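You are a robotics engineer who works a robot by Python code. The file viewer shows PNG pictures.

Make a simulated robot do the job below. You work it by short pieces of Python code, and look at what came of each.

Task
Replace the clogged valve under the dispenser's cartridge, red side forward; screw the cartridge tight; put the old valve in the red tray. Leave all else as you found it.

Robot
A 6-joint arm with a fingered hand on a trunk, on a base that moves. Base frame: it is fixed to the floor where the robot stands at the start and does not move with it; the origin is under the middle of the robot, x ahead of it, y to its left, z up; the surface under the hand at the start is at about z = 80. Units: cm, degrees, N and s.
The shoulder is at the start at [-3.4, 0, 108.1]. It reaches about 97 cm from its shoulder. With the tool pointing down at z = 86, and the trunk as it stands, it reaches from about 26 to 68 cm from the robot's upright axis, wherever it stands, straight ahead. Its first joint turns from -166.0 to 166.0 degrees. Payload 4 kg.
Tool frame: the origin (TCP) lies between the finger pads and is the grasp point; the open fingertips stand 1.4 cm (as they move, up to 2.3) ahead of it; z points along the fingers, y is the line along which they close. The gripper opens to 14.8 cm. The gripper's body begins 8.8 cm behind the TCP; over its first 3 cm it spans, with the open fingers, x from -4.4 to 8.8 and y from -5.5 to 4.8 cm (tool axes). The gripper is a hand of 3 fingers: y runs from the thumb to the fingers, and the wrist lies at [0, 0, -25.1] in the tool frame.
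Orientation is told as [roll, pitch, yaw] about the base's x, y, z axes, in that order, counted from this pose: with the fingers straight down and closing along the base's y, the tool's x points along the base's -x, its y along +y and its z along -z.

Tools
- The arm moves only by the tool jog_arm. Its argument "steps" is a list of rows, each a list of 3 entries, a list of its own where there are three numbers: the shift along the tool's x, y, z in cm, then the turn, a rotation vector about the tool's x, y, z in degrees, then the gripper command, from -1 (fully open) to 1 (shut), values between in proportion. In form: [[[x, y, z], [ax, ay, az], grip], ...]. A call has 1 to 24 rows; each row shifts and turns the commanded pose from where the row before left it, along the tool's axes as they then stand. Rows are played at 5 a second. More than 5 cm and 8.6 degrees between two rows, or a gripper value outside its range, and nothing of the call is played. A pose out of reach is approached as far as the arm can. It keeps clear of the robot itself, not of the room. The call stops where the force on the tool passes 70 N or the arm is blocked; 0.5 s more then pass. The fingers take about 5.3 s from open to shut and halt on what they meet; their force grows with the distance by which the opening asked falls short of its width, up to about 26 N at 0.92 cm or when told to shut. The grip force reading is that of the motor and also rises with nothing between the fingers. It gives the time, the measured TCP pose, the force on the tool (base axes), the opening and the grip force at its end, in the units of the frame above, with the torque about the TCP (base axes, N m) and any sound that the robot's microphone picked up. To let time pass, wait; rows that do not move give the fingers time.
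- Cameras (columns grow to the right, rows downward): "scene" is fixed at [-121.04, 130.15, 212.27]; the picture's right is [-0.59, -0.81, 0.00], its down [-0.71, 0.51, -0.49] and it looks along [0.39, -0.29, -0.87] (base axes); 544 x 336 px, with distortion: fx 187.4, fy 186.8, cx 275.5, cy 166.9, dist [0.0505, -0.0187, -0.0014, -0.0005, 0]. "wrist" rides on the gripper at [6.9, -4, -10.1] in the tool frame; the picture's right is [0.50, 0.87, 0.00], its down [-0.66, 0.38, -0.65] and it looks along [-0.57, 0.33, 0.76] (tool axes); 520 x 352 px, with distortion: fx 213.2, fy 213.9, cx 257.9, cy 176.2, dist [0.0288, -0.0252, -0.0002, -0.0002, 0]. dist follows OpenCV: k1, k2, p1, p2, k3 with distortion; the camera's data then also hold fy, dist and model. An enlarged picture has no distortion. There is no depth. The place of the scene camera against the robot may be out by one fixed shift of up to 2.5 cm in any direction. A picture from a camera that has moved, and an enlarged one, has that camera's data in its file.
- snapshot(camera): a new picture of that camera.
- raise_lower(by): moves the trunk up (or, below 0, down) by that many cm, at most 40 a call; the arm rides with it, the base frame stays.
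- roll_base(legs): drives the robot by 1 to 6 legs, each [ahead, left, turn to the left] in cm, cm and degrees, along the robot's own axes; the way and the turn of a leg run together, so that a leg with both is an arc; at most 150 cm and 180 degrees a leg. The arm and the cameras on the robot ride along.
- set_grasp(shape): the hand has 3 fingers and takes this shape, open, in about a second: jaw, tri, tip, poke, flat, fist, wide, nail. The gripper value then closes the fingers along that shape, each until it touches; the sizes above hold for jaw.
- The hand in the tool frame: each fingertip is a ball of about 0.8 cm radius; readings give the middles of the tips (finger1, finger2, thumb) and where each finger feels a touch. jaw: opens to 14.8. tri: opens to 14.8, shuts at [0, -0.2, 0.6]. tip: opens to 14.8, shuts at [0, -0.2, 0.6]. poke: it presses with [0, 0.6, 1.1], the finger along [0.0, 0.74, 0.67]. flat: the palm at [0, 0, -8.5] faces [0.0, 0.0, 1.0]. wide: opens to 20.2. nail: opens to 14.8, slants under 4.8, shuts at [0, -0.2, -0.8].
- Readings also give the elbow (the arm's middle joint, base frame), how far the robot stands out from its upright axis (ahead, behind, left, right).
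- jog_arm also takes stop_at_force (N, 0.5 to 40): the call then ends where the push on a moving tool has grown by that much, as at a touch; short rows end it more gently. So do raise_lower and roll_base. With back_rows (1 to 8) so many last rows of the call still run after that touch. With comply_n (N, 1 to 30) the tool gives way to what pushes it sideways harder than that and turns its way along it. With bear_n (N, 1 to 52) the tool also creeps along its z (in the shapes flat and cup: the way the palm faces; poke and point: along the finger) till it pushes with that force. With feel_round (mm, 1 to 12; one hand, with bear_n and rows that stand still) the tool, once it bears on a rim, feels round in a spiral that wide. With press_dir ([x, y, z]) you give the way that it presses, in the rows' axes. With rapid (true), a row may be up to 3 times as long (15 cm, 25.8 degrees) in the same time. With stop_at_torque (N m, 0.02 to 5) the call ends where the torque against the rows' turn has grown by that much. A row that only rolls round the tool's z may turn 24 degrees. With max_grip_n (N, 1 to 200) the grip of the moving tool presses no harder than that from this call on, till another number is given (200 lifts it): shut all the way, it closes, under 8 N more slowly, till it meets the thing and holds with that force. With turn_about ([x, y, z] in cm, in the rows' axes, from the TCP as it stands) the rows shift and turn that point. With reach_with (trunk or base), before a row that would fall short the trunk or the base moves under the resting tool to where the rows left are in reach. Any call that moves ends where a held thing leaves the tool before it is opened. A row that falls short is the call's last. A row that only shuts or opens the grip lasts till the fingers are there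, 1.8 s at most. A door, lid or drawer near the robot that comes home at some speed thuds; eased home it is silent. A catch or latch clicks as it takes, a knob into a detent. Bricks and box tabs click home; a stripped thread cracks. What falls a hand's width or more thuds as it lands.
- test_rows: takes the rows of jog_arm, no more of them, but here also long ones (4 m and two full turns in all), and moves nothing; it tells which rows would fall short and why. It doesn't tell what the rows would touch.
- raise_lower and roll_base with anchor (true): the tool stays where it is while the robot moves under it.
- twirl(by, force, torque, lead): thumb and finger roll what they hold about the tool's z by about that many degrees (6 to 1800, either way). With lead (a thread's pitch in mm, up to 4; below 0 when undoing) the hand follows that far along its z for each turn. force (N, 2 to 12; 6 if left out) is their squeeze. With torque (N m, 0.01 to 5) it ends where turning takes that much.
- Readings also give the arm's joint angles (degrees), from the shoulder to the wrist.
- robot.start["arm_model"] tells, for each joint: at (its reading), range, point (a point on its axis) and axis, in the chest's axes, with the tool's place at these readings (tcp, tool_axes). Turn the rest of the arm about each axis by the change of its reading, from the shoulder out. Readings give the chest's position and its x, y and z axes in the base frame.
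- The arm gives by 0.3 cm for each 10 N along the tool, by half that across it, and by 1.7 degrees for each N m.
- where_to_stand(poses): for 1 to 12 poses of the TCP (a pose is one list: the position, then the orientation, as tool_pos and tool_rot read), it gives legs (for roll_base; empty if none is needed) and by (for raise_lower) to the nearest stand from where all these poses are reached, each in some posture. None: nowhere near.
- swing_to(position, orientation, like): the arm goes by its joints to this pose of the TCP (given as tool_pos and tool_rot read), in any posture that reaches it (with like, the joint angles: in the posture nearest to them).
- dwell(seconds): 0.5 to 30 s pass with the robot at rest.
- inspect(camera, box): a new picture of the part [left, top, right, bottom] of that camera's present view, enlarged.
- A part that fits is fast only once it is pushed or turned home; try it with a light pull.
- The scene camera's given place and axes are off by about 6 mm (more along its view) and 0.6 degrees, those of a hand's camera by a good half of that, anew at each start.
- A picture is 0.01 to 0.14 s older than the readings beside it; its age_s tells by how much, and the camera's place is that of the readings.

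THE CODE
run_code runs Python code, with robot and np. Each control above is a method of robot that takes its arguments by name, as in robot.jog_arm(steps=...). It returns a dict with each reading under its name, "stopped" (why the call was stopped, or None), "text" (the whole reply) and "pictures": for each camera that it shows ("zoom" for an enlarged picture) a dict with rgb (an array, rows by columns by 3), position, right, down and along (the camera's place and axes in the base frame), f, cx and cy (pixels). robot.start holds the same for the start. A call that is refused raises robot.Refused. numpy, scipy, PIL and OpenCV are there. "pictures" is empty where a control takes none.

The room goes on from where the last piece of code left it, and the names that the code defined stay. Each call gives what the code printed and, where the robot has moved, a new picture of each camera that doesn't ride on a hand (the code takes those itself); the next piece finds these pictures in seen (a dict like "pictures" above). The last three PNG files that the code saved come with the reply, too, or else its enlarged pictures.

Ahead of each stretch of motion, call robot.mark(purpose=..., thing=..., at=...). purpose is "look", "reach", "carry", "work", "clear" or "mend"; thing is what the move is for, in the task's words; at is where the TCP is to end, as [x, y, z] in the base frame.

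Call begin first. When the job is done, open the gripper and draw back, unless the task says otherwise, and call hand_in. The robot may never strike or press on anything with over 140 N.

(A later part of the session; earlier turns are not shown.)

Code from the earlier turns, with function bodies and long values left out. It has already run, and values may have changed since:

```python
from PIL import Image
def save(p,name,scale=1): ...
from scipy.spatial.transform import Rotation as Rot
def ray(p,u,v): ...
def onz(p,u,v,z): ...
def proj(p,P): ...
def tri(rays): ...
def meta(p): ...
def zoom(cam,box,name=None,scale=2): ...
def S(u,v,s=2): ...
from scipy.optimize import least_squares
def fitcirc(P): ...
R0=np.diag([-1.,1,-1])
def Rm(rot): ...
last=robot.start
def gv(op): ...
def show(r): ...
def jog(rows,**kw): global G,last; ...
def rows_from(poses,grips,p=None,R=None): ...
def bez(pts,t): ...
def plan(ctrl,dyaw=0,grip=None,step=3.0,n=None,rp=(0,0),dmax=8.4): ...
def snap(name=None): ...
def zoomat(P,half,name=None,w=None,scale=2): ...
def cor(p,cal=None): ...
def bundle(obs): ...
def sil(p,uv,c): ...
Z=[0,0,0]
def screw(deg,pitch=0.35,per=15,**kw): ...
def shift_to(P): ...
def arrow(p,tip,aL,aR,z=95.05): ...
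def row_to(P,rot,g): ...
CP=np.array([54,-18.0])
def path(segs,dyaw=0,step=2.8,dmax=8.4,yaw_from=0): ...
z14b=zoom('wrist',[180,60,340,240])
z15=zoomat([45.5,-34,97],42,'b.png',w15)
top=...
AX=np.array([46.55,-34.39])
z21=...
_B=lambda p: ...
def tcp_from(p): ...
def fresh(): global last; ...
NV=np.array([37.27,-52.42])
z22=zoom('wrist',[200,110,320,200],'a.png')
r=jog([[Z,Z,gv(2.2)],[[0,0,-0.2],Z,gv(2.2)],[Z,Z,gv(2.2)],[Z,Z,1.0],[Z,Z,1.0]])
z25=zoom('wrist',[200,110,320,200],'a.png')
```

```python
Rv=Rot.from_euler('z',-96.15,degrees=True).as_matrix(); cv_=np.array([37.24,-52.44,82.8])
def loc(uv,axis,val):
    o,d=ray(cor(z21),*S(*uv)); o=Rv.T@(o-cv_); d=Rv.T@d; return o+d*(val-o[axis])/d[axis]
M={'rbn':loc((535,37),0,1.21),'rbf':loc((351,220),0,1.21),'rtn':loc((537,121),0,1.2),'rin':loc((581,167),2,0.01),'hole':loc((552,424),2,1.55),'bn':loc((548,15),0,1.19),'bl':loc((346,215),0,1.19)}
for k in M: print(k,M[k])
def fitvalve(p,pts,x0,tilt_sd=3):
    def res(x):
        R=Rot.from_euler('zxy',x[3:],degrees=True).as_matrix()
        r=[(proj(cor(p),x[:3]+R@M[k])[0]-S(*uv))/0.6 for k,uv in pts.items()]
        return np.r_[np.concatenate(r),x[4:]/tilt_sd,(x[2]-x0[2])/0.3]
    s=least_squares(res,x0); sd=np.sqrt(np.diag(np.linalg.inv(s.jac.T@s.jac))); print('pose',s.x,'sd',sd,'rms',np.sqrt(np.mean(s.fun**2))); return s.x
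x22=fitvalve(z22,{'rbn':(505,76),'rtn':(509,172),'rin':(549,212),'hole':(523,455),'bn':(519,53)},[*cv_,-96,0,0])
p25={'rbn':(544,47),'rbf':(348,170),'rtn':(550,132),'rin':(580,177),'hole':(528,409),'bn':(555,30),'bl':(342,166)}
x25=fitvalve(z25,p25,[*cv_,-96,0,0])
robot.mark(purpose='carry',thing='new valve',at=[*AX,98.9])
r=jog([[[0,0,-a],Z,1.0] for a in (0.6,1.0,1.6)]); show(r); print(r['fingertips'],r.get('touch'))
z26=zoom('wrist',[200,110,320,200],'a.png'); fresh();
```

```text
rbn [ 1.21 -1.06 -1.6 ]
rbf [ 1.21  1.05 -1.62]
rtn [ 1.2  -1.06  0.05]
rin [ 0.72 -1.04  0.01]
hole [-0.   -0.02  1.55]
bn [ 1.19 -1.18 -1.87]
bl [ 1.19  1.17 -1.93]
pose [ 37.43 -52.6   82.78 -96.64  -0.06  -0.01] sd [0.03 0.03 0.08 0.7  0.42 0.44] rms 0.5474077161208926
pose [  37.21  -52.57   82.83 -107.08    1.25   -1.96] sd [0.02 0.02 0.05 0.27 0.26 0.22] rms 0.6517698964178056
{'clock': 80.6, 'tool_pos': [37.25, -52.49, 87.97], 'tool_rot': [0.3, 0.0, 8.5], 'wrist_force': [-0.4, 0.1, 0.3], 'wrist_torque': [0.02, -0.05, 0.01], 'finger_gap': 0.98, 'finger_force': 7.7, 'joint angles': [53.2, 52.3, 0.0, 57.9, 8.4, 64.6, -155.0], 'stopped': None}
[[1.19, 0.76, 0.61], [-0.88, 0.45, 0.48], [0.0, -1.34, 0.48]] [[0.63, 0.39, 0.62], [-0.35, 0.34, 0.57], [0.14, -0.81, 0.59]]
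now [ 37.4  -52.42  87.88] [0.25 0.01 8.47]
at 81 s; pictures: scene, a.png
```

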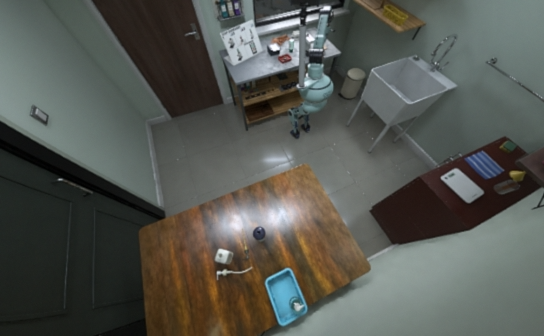

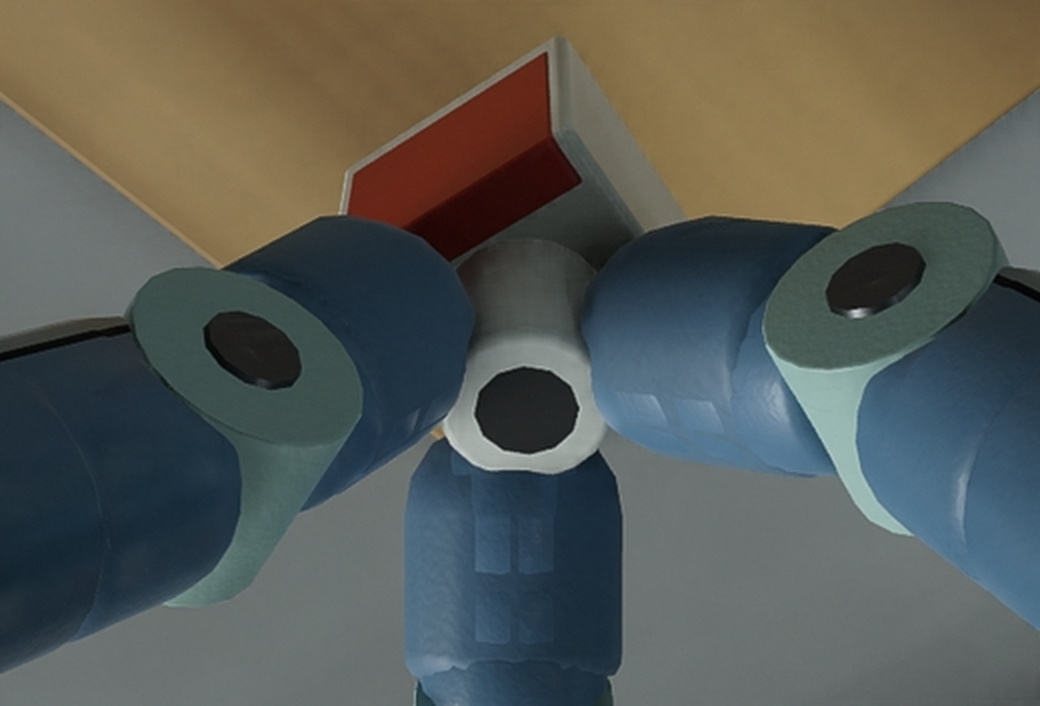

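```python
p26={'rbn':(547,52),'rbf':(352,175),'rtn':(552,137),'rin':(582,181),'hole':(527,410),'bn':(558,36),'bl':(346,171)}
x26=fitvalve(z26,p26,[37.3,-52.5,86.1,-107,0,0])
def inhand(p,x):
    t,e=tcp_from(p); R=Rm(e); return R.T@(x[:3]-t), R.T@Rot.from_euler('zxy',x[3:],degrees=True).as_matrix()
th,Rh=inhand(z26,x26); print(th)
HEAD=169.6
Rt=Rot.from_euler('z',HEAD,degrees=True).as_matrix()@Rh.T
et=Rot.from_matrix(Rt@R0.T).as_euler('xyz',degrees=True)
Pt=np.array([*AX,96.7+2.0+1.3])-Rt@th; print(Pt,et)
rows=plan([[37.6,-52,99],[40,-47,105],[45,-37,105],Pt],dyaw=et[2]-last['tool_rot'][2],rp=et[:2],step=2.4)
t=robot.test_rows(steps=rows); print(len(rows),t['text'])
if 'every row' in t['text']:
    r=jog(rows+[[Z,Z,1.0]]); show(r); fresh()
    z27=zoom('wrist',[200,90,320,180],'a.png'); z27b=zoom('wrist',[200,110,320,200],'b.png'); zs=zoom('scene',[296,22,318,40],'c.png')
```

```text
pose [  37.3   -52.45   86.03 -107.09    2.06   -2.16] sd [0.02 0.02 0.05 0.27 0.26 0.22] rms 0.6574574976565579
[ 0.1  -0.02  1.85]
[ 46.66 -34.55 101.84] [ -1.47   2.45 -74.92]
13 every row is in reach
fingertips at the last pose, as now bent (base frame): [[46.9, -33.2, 101.2], [47.1, -35.4, 101.2], [45.2, -34.9, 101.2]]
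{'clock': 83.7, 'tool_pos': [46.39, -34.58, 101.74], 'tool_rot': [-1.4, 2.4, -75.0], 'wrist_force': [0.0, 0.5, -0.2], 'wrist_torque': [0.02, 0.0, 0.01], 'finger_gap': 1.07, 'finger_force': 6.9, 'joint angles': [37.1, 34.1, 0.0, 65.6, 6.3, 75.6, -53.7], 'stopped': None}
now [ 46.42 -34.67 101.54] [ -1.55   2.51 -75.01]
at 84 s; pictures: scene, a.png, b.png, c.png
```

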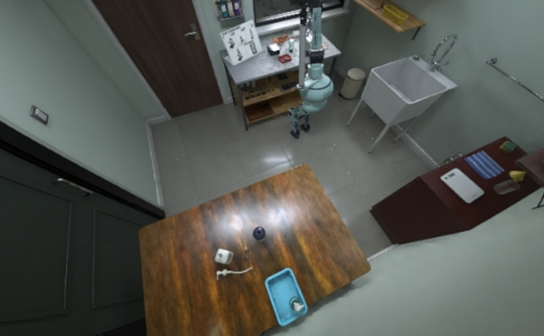

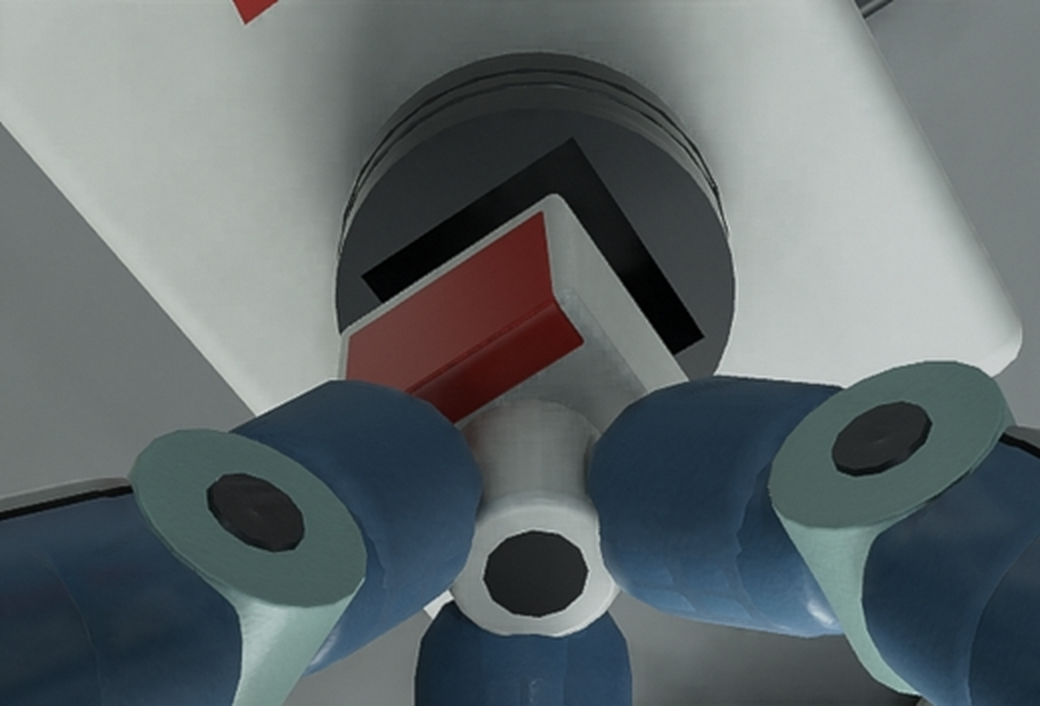

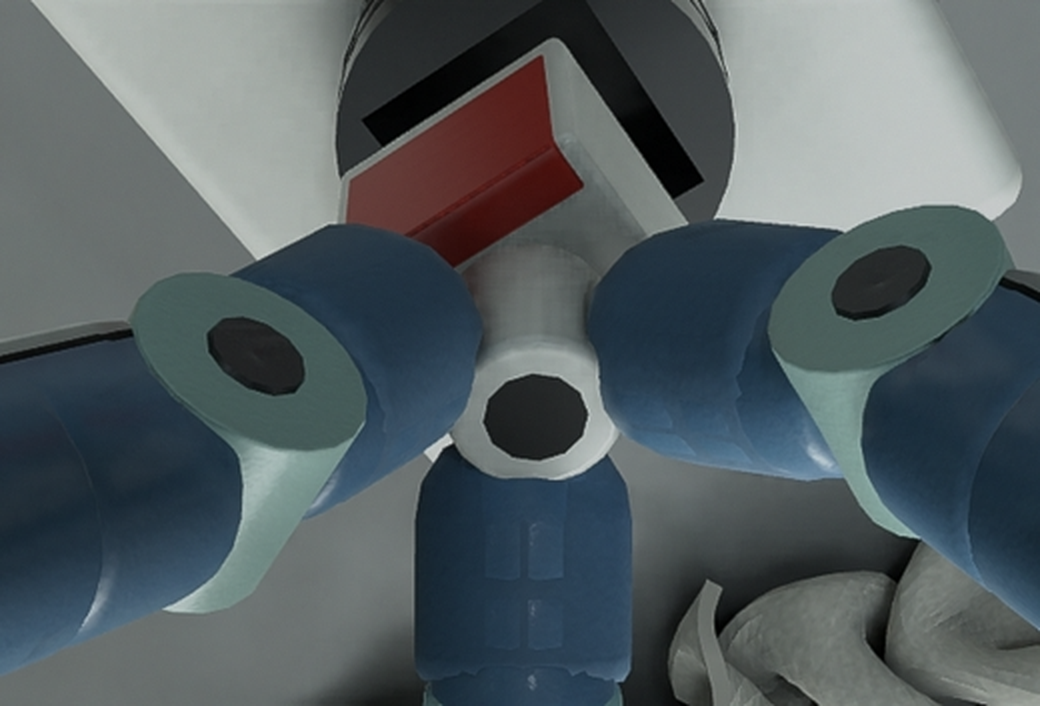

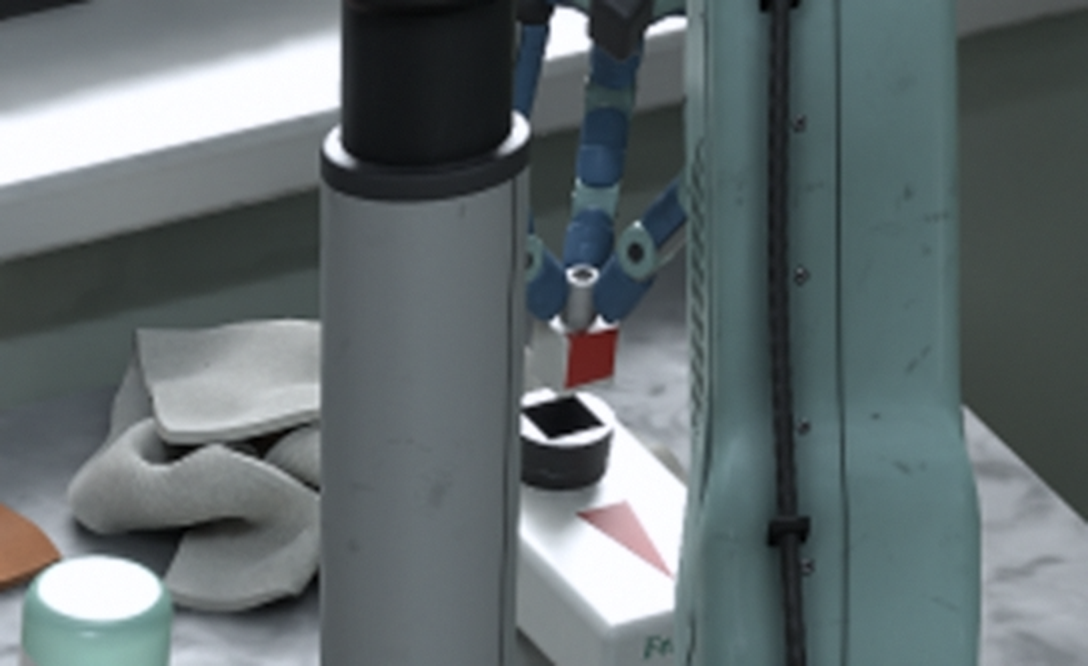

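```python
p27={'rbn':(542,211),'rbf':(348,336),'rtn':(553,299),'rin':(584,342),'hole':(535,573),'bn':(554,194),'bl':(342,332)}
x27=fitvalve(z27,p27,[46.4,-34.5,99.7,169.6,0,0])
Rv27=Rot.from_euler('zxy',x27[3:],degrees=True).as_matrix(); bot=x27[:3]+Rv27@[0,0,-1.95]; print('bottom',bot)
def fitpocket(p,pts):
    L={'n':(1.245,-1.245,0),'l':(1.245,1.245,0),'r':(-1.245,-1.245,0)}
    def res(x):
        R=Rot.from_euler('z',x[3],degrees=True).as_matrix()
        return np.r_[np.concatenate([(proj(cor(p),x[:3]+R@np.array(L[k]))[0]-S(*uv))/0.6 for k,uv in pts.items()]),(x[2]-96.7)/0.1]
    s=least_squares(res,[*AX,96.7,HEAD]); print('pocket',s.x,s.fun); return s.x
k27=fitpocket(z27,{'n':(573,138),'l':(360,276),'r':(705,337)})
print(k27[:3]-bot,k27[3]-x27[3])
print(tcp_from(z27))
```

```text
pose [ 46.34 -34.53  99.7  169.82  -0.51   1.81] sd [0.02 0.02 0.05 0.28 0.21 0.27] rms 0.6565801402606922
bottom [ 46.28 -34.55  97.75]
pocket [ 46.44 -34.46  96.55 169.61] [-0.34 -1.   -0.06  0.21  0.43  0.98 -1.47]
[ 0.16  0.09 -1.2 ] -0.20521081658728235
(array([ 46.42, -34.67, 101.54]), array([ -1.55,   2.51, -75.01]))
at 84 s; pictures: none, as the robot has not moved
```

```python
t,e=tcp_from(z27); Rn=Rm(e)
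dR=Rot.from_euler('z',k27[3],degrees=True).as_matrix()@Rv27.T
newbot=k27[:3]+[0,0,0.35]
tn=newbot+dR@(t-bot); Rnn=dR@Rn
half=Rot.from_rotvec(Rot.from_matrix(dR).as_rotvec()/2).as_matrix()@Rn
rows=rows_from([((t+tn)/2,half),(tn,Rnn)],[1,1],p=t,R=Rn); print(rows)
r=jog(rows+[[Z,Z,1.0]],stop_at_force=3); show(r); fresh()
z28=zoom('wrist',[200,90,320,180],'a.png')
```

```text
[[[0.0034698327962891166, 0.03848761543060911, 0.4223712562734045], [-0.9461621885710256, 0.014115493600660374, 0.06492895364102667], 1.0], [[0.0034053619004231718, 0.03150389241886721, 0.4229500238561788], [-0.946162188571026, 0.014115493600660172, 0.06492895364102548], 1.0]]
{'clock': 84.6, 'tool_pos': [46.43, -34.6, 100.95], 'tool_rot': [0.0, 2.3, -74.7], 'wrist_force': [0.9, 0.8, -0.4], 'wrist_torque': [0.01, 0.01, -0.01], 'finger_gap': 1.07, 'finger_force': 6.7, 'joint angles': [37.4, 33.7, 0.0, 67.8, 7.5, 73.0, -54.6], 'stopped': None}
now [ 46.53 -34.54 100.9 ] [ -0.19   2.32 -74.87]
at 85 s; pictures: scene, a.png
```

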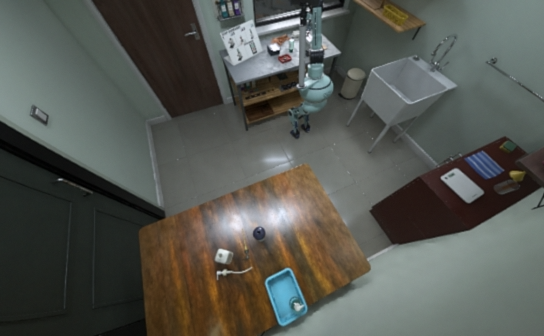

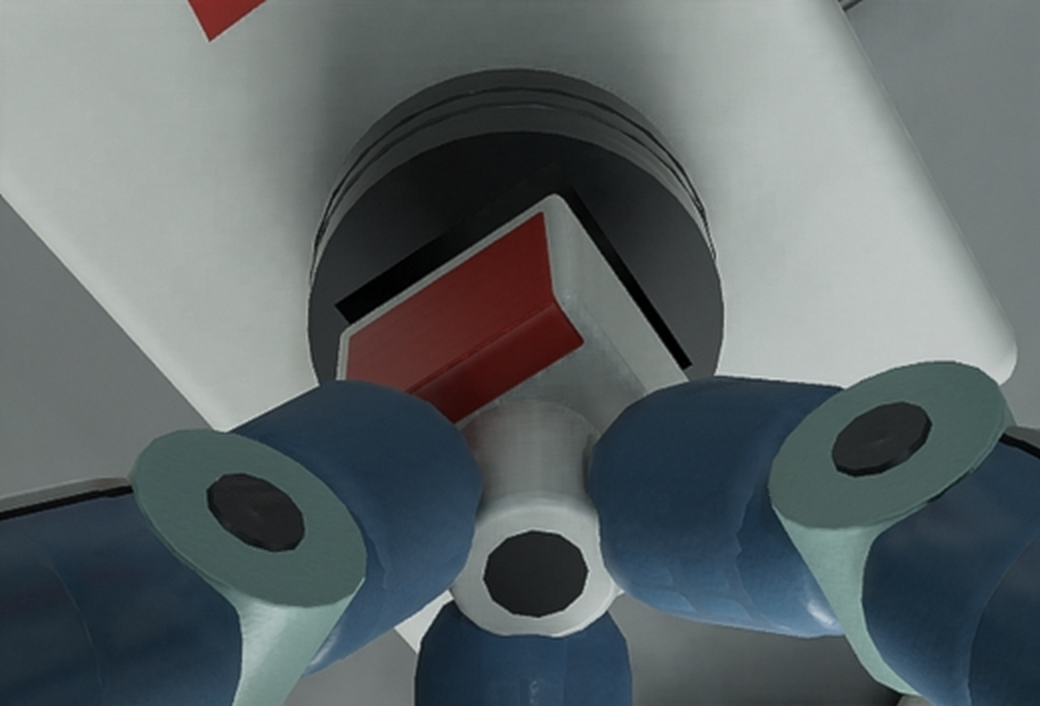

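```python
def bright(p,name,gam=0.5,scale=2):
    a=(255*(p['rgb']/255.)**gam).astype(np.uint8); Image.fromarray(a).resize((a.shape[1]*scale,a.shape[0]*scale),Image.LANCZOS).save(name)
z28=zoom('wrist',[200,90,320,180]); bright(z28,'a.png')
x28=fitvalve(z28,p27,[46.4,-34.5,99.0,169.6,0,0])
Rv28=Rot.from_euler('zxy',x28[3:],degrees=True).as_matrix(); bot=x28[:3]+Rv28@[0,0,-1.95]; print('bottom',bot)
k28=fitpocket(z28,{'n':(556,163),'l':(334,305),'r':(692,365)})
print(k28[:3]-bot,k28[3]-x28[3])
```

```text
pose [ 46.51 -34.4   99.05 169.9   -0.35   0.47] sd [0.02 0.02 0.05 0.28 0.21 0.28] rms 0.6415143698533982
bottom [ 46.49 -34.41  97.1 ]
pocket [ 46.5  -34.43  96.61 169.42] [-0.78 -0.98  0.46 -0.03  0.38  1.17 -0.94]
[ 0.01 -0.02 -0.49] -0.4862243933561672
at 85 s; pictures: a.png
```

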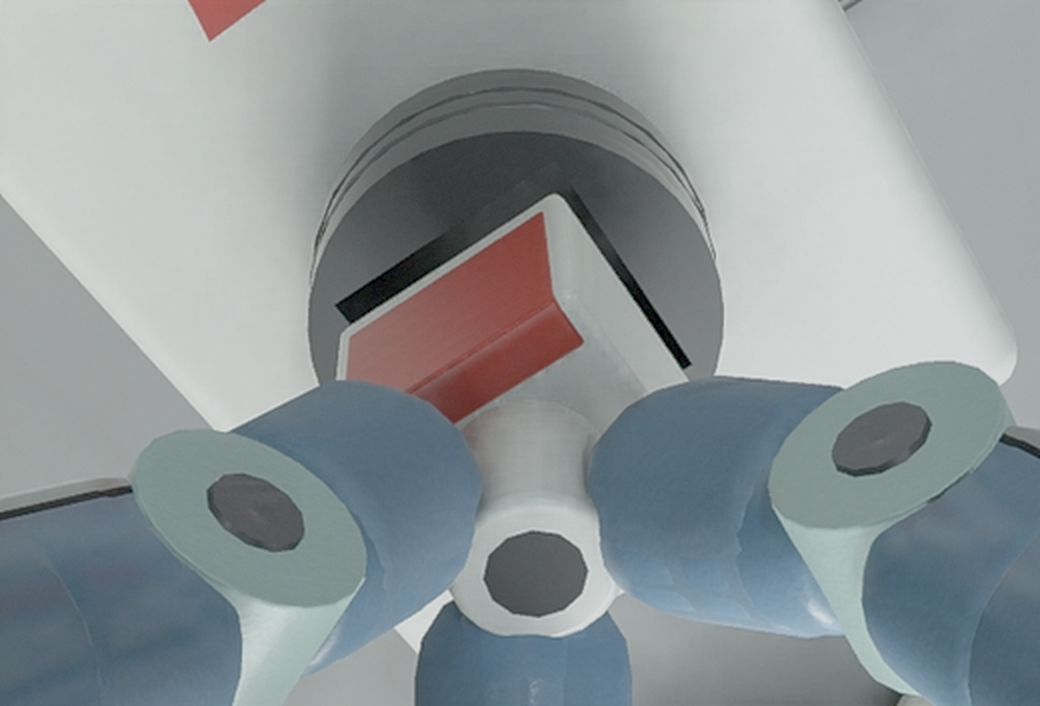

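```python
robot.mark(purpose='carry',thing='new valve',at=[46.5,-34.55,98.8])
dn=Rm(last['tool_rot']).T@np.array([0,0,-1.0])
r=jog([[(dn*0.15).tolist(),Z,1.0]]*6+[[(dn*0.25).tolist(),Z,1.0]]*7,stop_at_force=3); show(r); fresh()
z29=zoom('wrist',[200,90,320,180]); bright(z29,'a.png'); zs=zoom('scene',[296,22,318,40],'c.png')
```

```text
{'clock': 87.9, 'tool_pos': [46.53, -34.7, 98.63], 'tool_rot': [0.0, 2.3, -74.7], 'wrist_force': [-0.2, -0.3, 0.4], 'wrist_torque': [-0.03, 0.02, -0.02], 'finger_gap': 1.11, 'finger_force': 9.2, 'joint angles': [37.2, 34.8, 0.0, 69.7, 7.6, 70.0, -54.8], 'stopped': "stopped in row 13: the force on the tool changed by as much as was asked; the commanded pose now lies on the row's line, as far along as the tool got"}
now [ 46.65 -34.7   98.51] [ -0.05   2.22 -74.93]
at 88 s; pictures: scene, a.png, c.png
```

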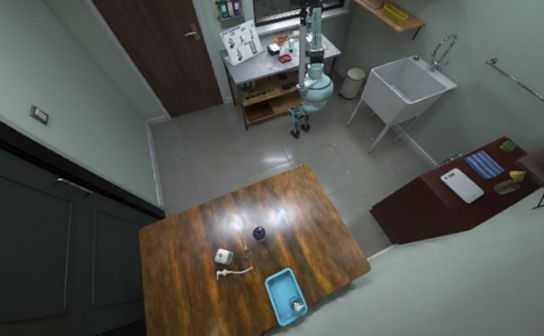

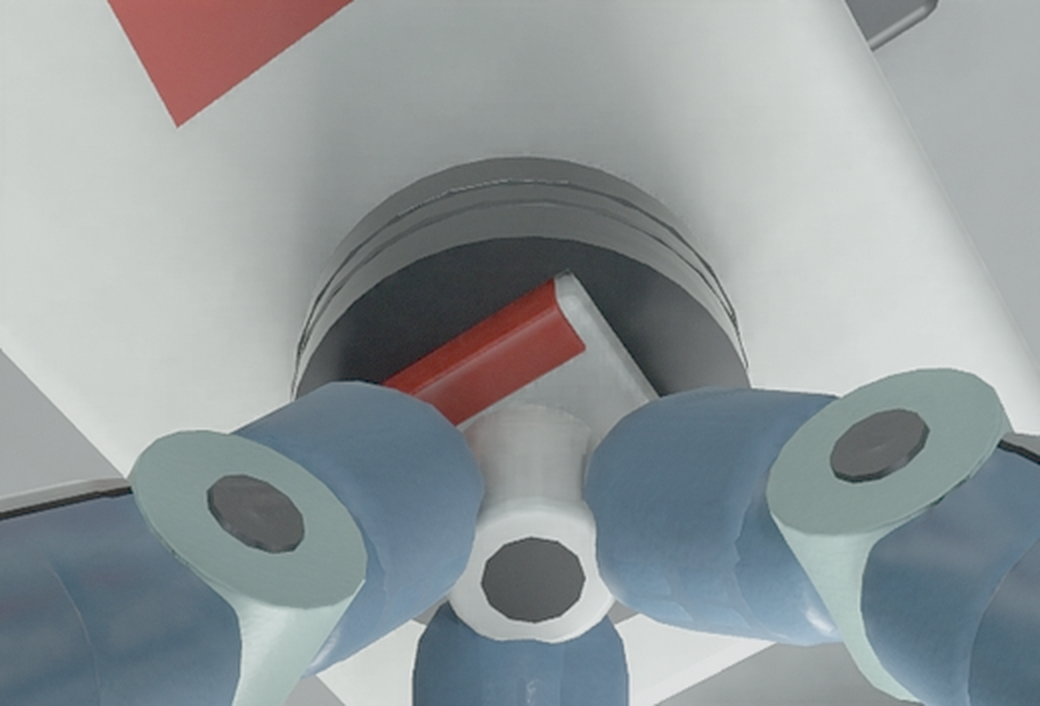

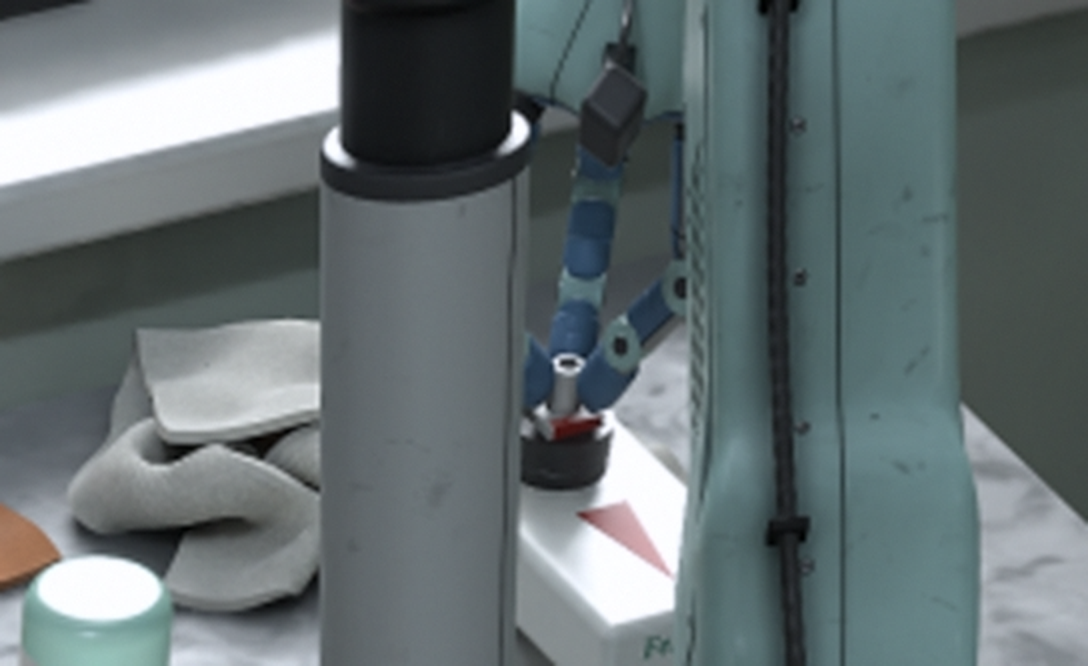

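```python
robot.mark(purpose='clear',thing='new valve',at=[46.6,-34.4,103])
rows=[[Z,Z,gv(3.0)]]+plan([[46.6,-34.5,101],[46.7,-34.2,103]],grip=gv(5),n=3,dyaw=12)
r=jog(rows); show(r); w30=fresh()
z30=zoomat([45,-34,96.5],48,'a.png',w30); zs=zoom('scene',[296,22,318,40],'c.png')
```

```text
{'clock': 89.8, 'tool_pos': [46.68, -34.1, 103.11], 'tool_rot': [0.5, 0.2, -62.9], 'wrist_force': [0.2, -0.6, -0.4], 'wrist_torque': [0.0, 0.01, 0.01], 'finger_gap': 5.15, 'finger_force': 0.1, 'joint angles': [36.8, 30.9, 0.0, 68.8, 6.5, 72.6, -65.4], 'stopped': None}
now [ 46.55 -34.1  103.16] [  0.4    0.22 -62.98]
at 90 s; pictures: scene, a.png, c.png
```

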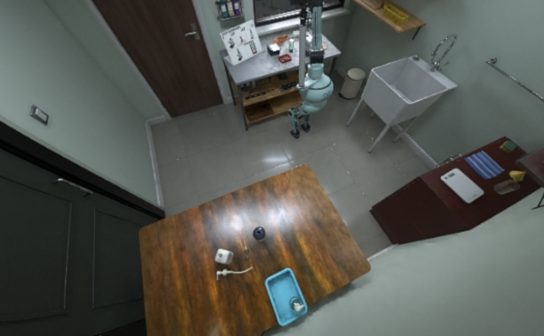

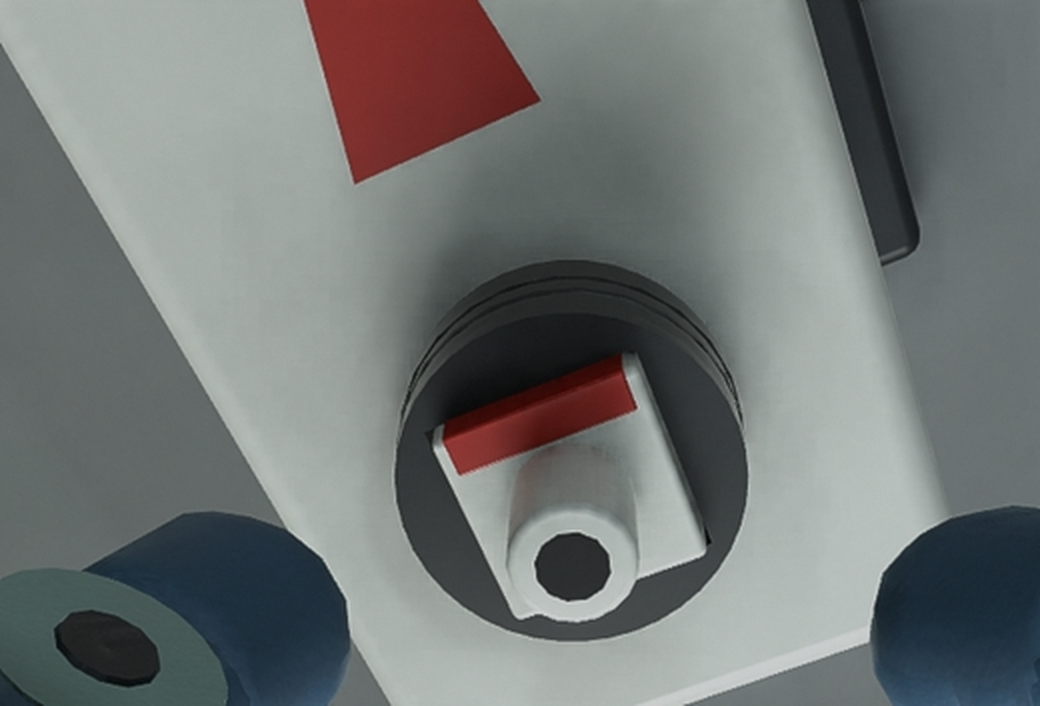

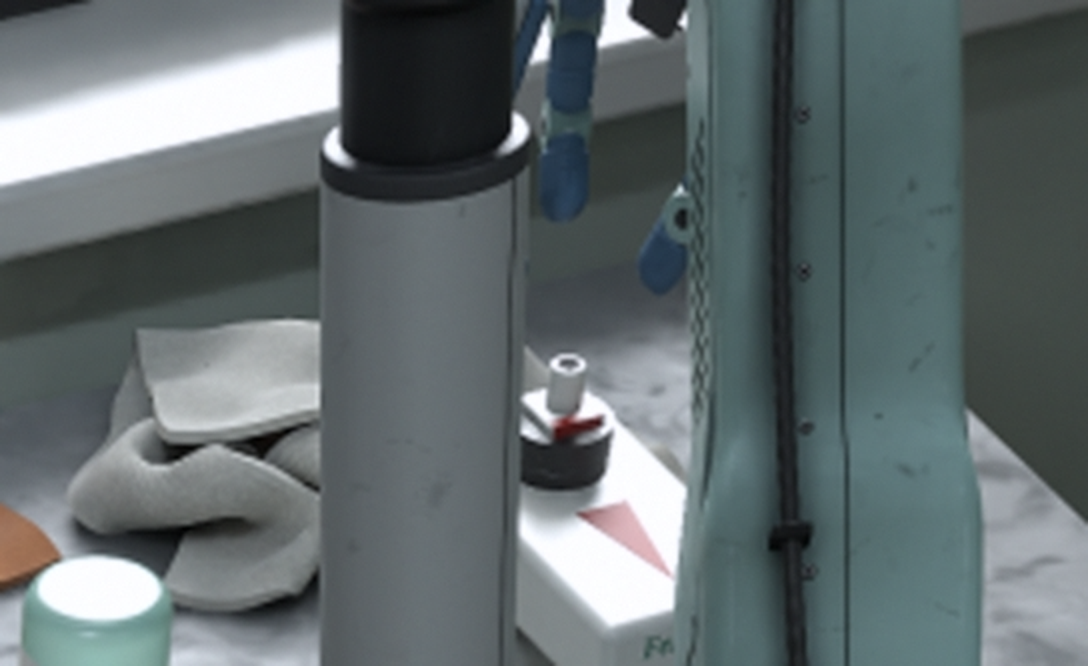

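```python
top30=[(395,470),(410,545),(460,605),(520,634),(580,641),(660,619),(720,565),(748,480),(730,400),(670,337),(570,312),(470,340),(415,400)]
for p,L,h in [(z15,top,(430,490)),(z30,top30,(573,567))]:
    c,rad=fitcirc([onz(cor(p),*S(*uv),96.65) for uv in L]); print(c,rad,'stem top: side offset, z',sil(p,h,c))
save(z14b,'a.png',2); print(tcp_from(z14b))
```

```text
[ 46.57 -34.38] 1.9997311664596227 stem top: side offset, z (-0.022879335557408034, 98.51966243370546)
[ 46.4  -34.43] 2.0056284508400775 stem top: side offset, z (-0.019490008897148504, 98.47622911830543)
(array([ 53.96, -18.06,  88.95]), array([-0.24,  0.01, 36.75]))
at 90 s; pictures: a.png
```

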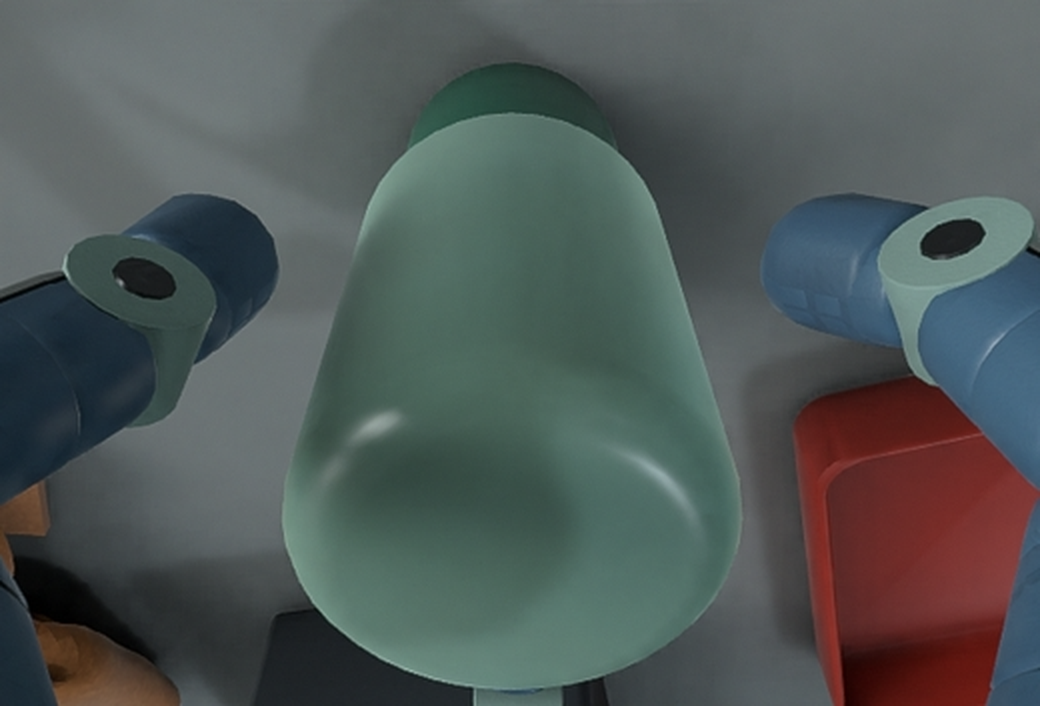

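```python
def cyl(p,L,c0):
    s=least_squares(lambda x:[abs(sil(p,uv,x)[0])-2.89 for uv in L],c0); return s.x
CP=cyl(z14b,[(362,230),(300,430),(662,225),(722,420)],CP); print(CP)
robot.mark(purpose='reach',thing='cartridge',at=[*CP,89])
rows=plan([[51,-24,105],[*CP,104],[*CP,100],[*CP,95]],grip=gv(8.2),dyaw=92,n=11)
rows+= [[[0,0,2.4],[0,0,-4],gv(8.2)],[[0,0,2.2],[0,0,-3],gv(8.2)],[[0,0,1.4],[0,0,-1],gv(8.2)]]
r=jog(rows); show(r); fresh()
z31=zoom('wrist',[180,60,340,240],'a.png')
```

```text
[ 53.98 -18.35]
{'clock': 93.1, 'tool_pos': [54.06, -18.49, 88.9], 'tool_rot': [0.0, 0.2, 36.9], 'wrist_force': [0.8, -0.1, 0.0], 'wrist_torque': [-0.01, -0.01, 0.02], 'finger_gap': 8.11, 'finger_force': 0.1, 'joint angles': [18.3, 37.9, 0.0, 78.5, 3.4, 54.7, -147.0], 'stopped': None}
now [ 54.13 -18.32  88.79] [-0.1   0.1  36.91]
at 93 s; pictures: scene, a.png
```

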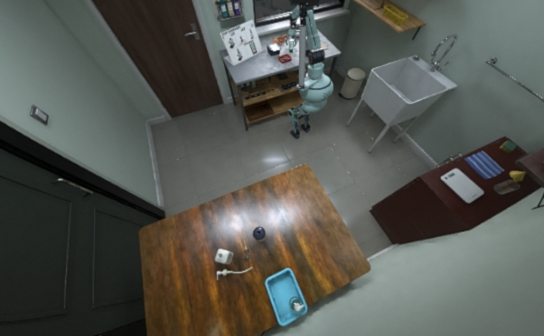

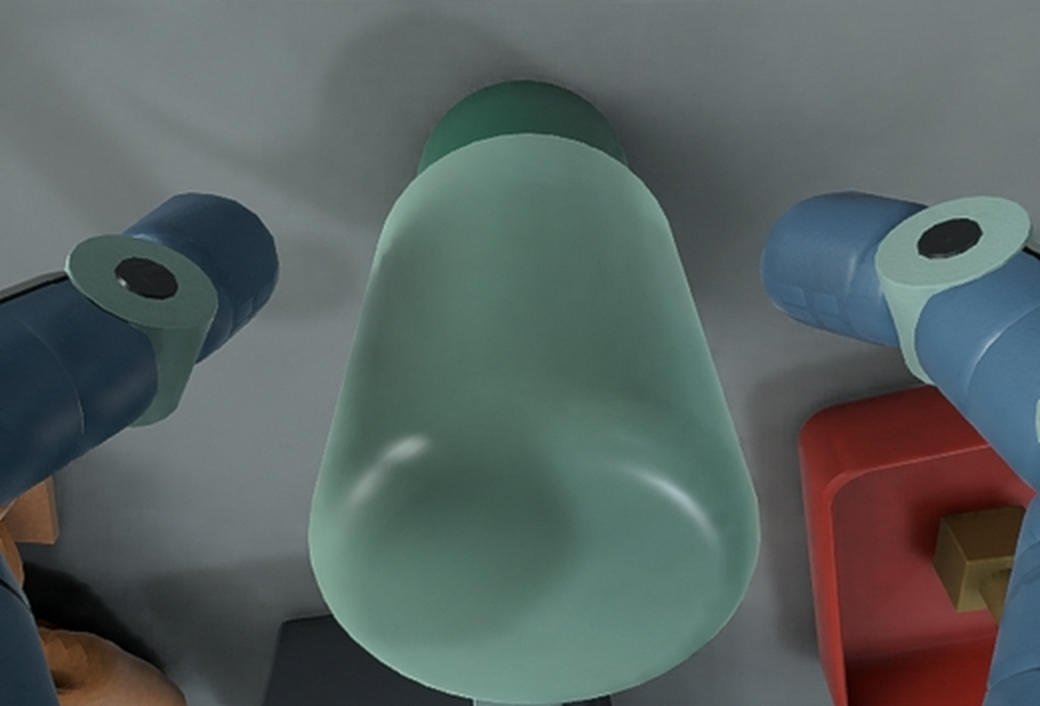

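```python
c=cyl(z31,[(376,250),(323,450),(675,245),(740,440)],CP); t,e=tcp_from(z31); d=np.r_[c-t[:2],0.1]; print(c,d)
robot.mark(purpose='reach',thing='cartridge',at=[*c,88.9])
r=jog([[(Rm(e).T@d).tolist(),Z,gv(7)],[Z,Z,1.0],[Z,Z,1.0]],max_grip_n=200); show(r); print(r['fingertips'],fitcirc(r['fingertips'])); fresh()
z32=zoom('wrist',[180,60,340,240],'a.png')
```

```text
[ 54.02 -18.25] [-0.11  0.07  0.1 ]
{'clock': 95.6, 'tool_pos': [53.89, -18.5, 88.98], 'tool_rot': [0.0, 0.2, 37.0], 'wrist_force': [-0.8, -0.5, -0.2], 'wrist_torque': [-0.01, 0.01, -0.02], 'finger_gap': 5.31, 'finger_force': 26.1, 'joint angles': [18.3, 37.5, 0.0, 78.8, 3.4, 54.7, -146.9], 'stopped': None}
[[2.94, 1.69, 0.47], [-2.96, 1.79, 0.52], [-0.05, -3.2, 0.48]] (array([-0.04,  0.15]), np.float64(3.3511544754934155))
now [ 53.98 -18.41  89.13] [-0.18  0.13 36.93]
at 96 s; pictures: scene, a.png
```

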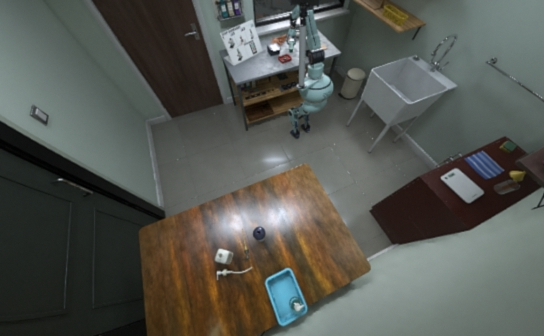

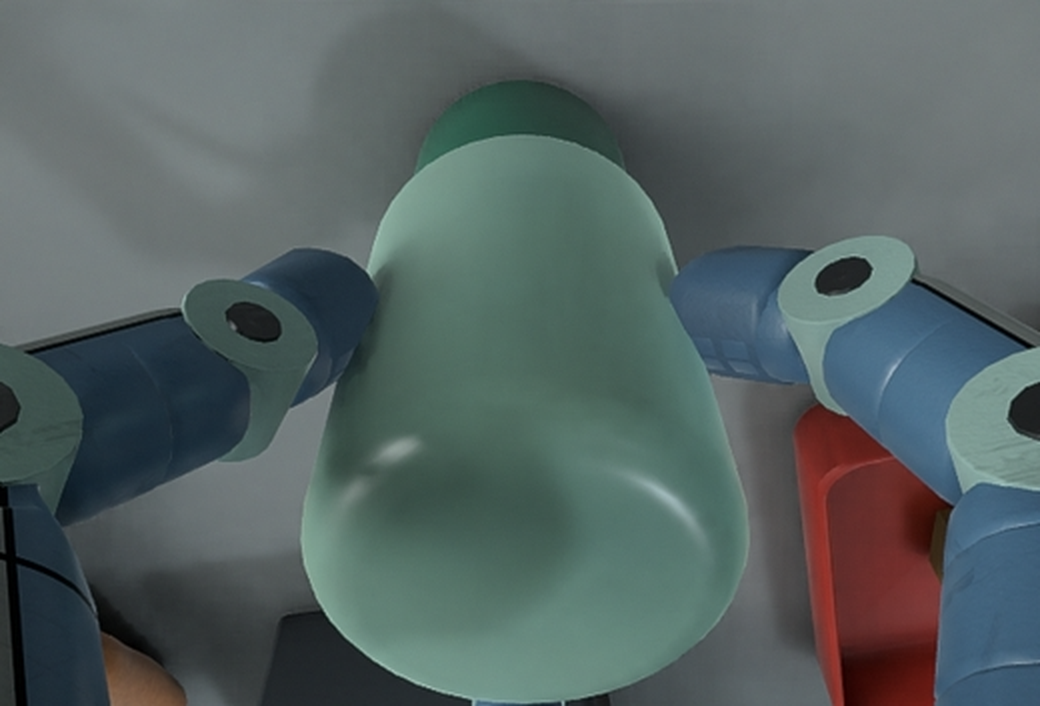

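```python
AX=np.array([46.5,-34.41])
robot.mark(purpose='carry',thing='cartridge',at=[*AX,104.9])
p0=np.array(last['tool_pos'])
r=jog(plan([[p0[0],p0[1],106],[53,-21,114.5],[AX[0]+0.05,AX[1]-0.1,110.6]],step=2.8)+[[Z,Z,1.0]]); show(r); fresh(); print(fitcirc(r['fingertips']))
z33=zoom('wrist',[180,60,340,240],'a.png'); z33b=zoom('wrist',[218,52,300,108]); bright(z33b,'b.png',0.7)
zs=zoom('scene',[292,14,322,42],'c.png')
```

```text
{'clock': 99.4, 'tool_pos': [46.38, -34.36, 110.55], 'tool_rot': [-0.1, 0.0, 37.0], 'wrist_force': [0.4, -0.1, -2.4], 'wrist_torque': [0.0, 0.0, 0.0], 'finger_gap': 5.31, 'finger_force': 25.9, 'joint angles': [37.7, 29.8, 0.0, 58.8, 5.8, 83.8, -164.9], 'stopped': None}
now [ 46.55 -34.54 110.42] [-0.15 -0.08 36.93]
(array([-0.04,  0.15]), np.float64(3.3511544754934155))
at 99 s; pictures: scene, a.png, b.png, c.png
```

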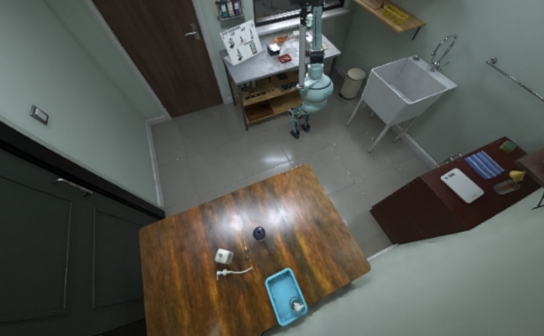

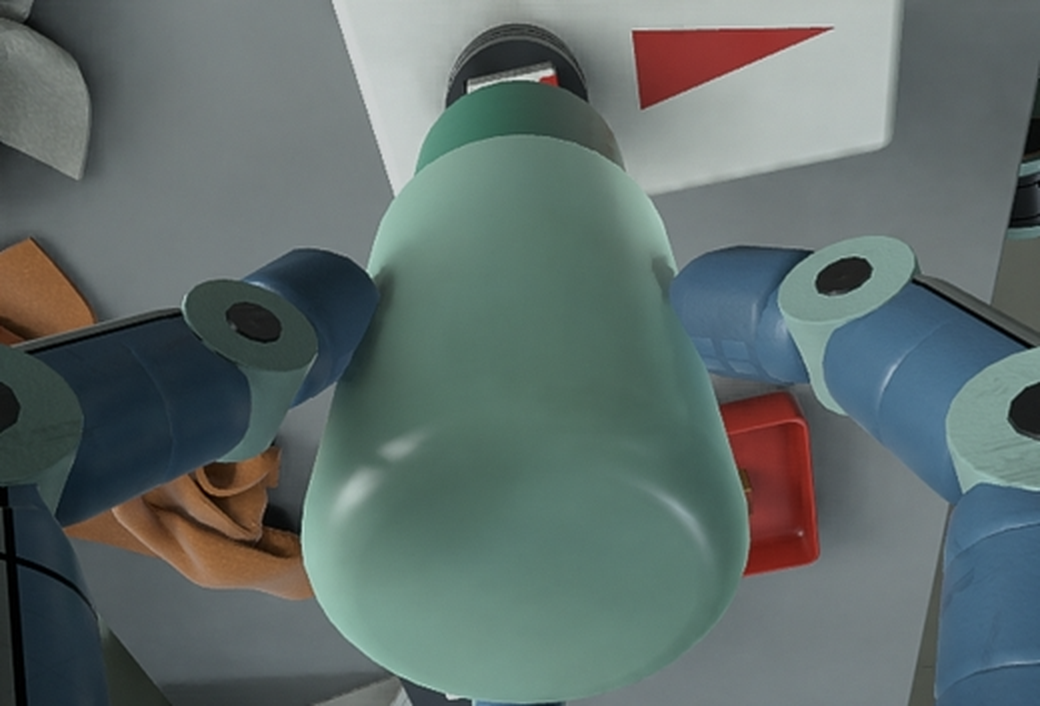

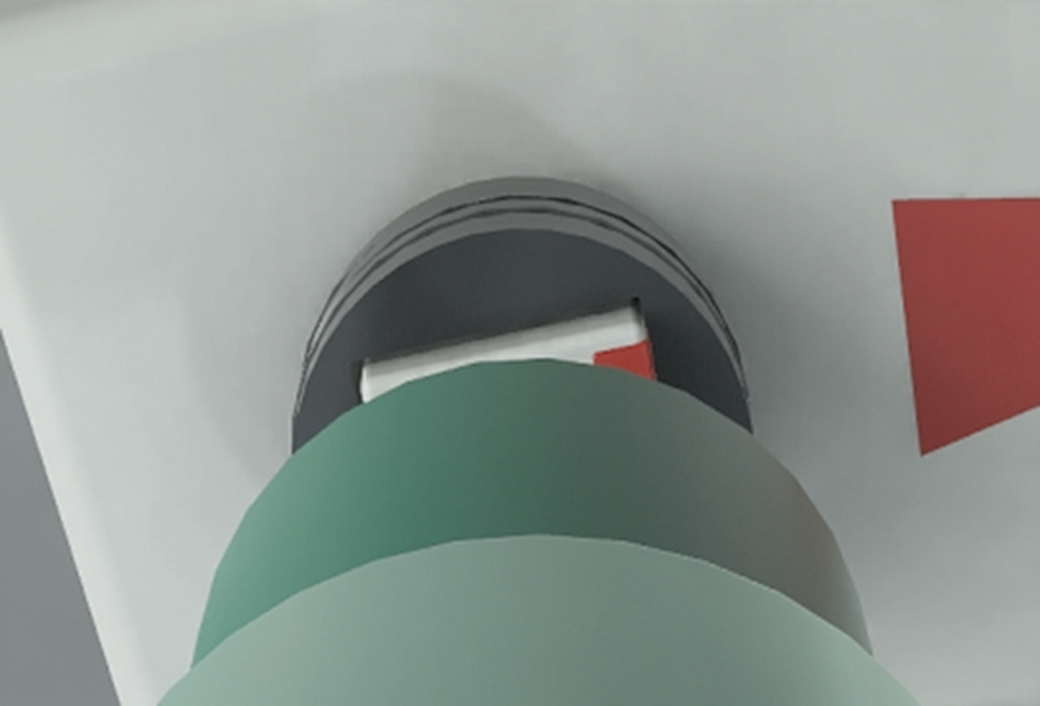

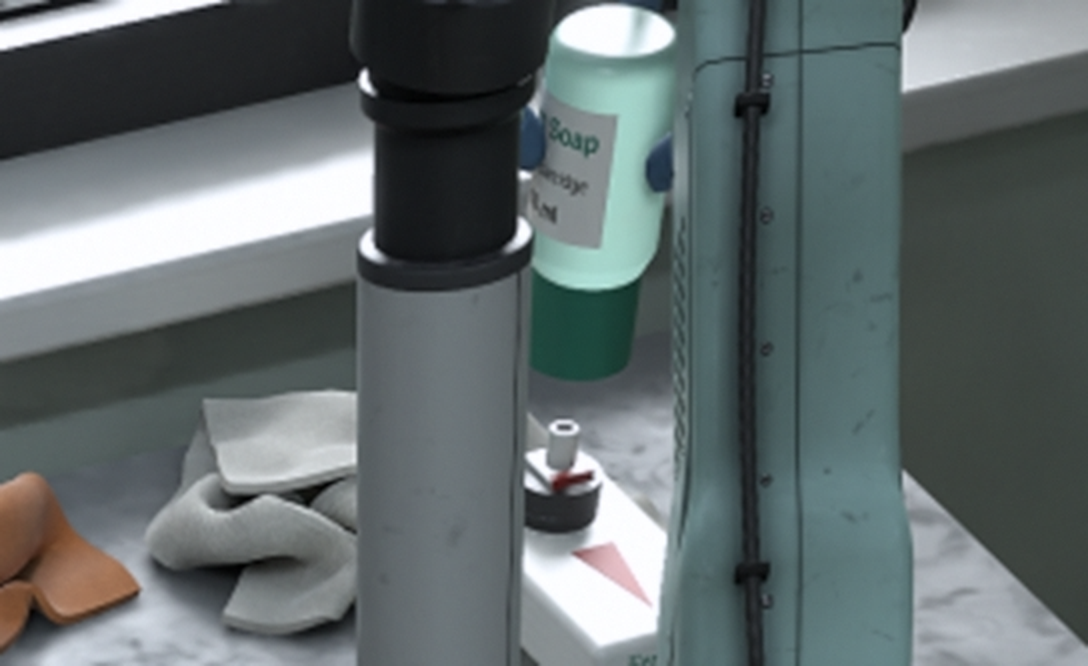

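```python
t,e=tcp_from(z33b); print(t,e)
cn,rn=fitcirc([onz(cor(z33b),*S(*uv),96.65) for uv in [(293,440),(310,375),(350,310),(420,253),(520,229),(620,249),(690,299),(735,365),(752,425)]]); print('neck',cn,rn)
a,b=[onz(cor(z33b),*S(*uv),96.65)[:2] for uv in [(639,297),(353,363)]]; u=(b-a)/np.linalg.norm(b-a); print('from pocket',(a+b)/2+1.245*np.array([-u[1],u[0]]),np.linalg.norm(b-a))
col=[(215,575),(243,515),(291,456),(362,403),(440,370),(535,359),(625,370),(700,400),(790,472),(832,535),(856,590)]
for dz in (8.8,9.0,9.2): print(dz,fitcirc([onz(cor(z33b),*S(*uv),t[2]-dz) for uv in col]))
print('body',cyl(z33,[(376,245),(316,455),(670,245),(732,445)],AX))
arrow(z33,(836,27),(641,110),(632,30))
```

```text
[ 46.55 -34.54 110.42] [-0.15 -0.08 36.93]
neck [ 46.61 -34.43] 2.002723791059678
from pocket [ 46.59 -34.42] 2.448798582426923
8.8 (array([ 46.55, -34.46]), np.float64(2.4402768595912896))
9.0 (array([ 46.59, -34.38]), np.float64(2.4660271429288363))
9.2 (array([ 46.62, -34.3 ]), np.float64(2.491777426297006))
body [ 46.54 -34.42]
[ 37.71 -32.82  95.05] [ 43.36 -32.73  95.05] [ 42.96 -34.91  95.05] heading 169.6 axis [ 46.61 -34.45]
at 99 s; pictures: none, as the robot has not moved
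```

```python
R=Rm(last['tool_rot']); dn=R.T@np.array([0,0,-1.0])
rows=[[(R.T@np.array([0.04,0,-1.0])).tolist(),Z,1.0]]+[[(dn*1.0).tolist(),Z,1.0]]*3+[[(dn*0.25).tolist(),Z,1.0]]*9
r=jog(rows,stop_at_force=4); print(r['text']); fresh()
z34=zoom('wrist',[180,60,340,240],'a.png'); zs=zoom('scene',[292,18,322,42],'c.png')
```

```text
clock: 102.7
tool_pos: [46.41, -34.32, 105.63]
tool_rot: [-0.2, 0.0, 37.0]
wrist_force: [-0.1, 0.4, -1.9]
wrist_torque: [-0.04, 0.02, 0.04]
finger_gap: 5.33
finger_force: 26.2
shape: jaw
fingertips: [[2.94, 1.69, 0.47], [-2.96, 1.79, 0.52], [-0.05, -3.2, 0.48]]
touch: [[2.49, 1.53, 0.42], [-2.44, 1.56, 0.49], [0.06, -2.8, 0.45]]
joint angles: [37.1, 30.3, 0.0, 66.0, 5.8, 76.1, -165.1]
elbow: [18.94, -13.41, 135.31]
joints allow a turn about the tool's z of: [330.0, 0.0]
trunk travel left (down, up): [-23.3, 8.4]
robot x, y, heading: [0.14, 0.04, -0.2]
stands out: [51.9, 30.0, 36.2, 44.5]
chest position: [-6.38, -0.03, 108.61]
chest axes: [[0.9864, 0.0, -0.1646], [0.0, 1.0, 0.0], [0.1646, 0.0, 0.9864]]
stopped in row 10: the force on the tool changed by as much as was asked; the commanded pose now lies on the row's line, as far along as the tool got
now [ 46.58 -34.38 105.45] [-0.22  0.07 37.01]
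at 103 s; pictures: scene, a.png, c.png
```

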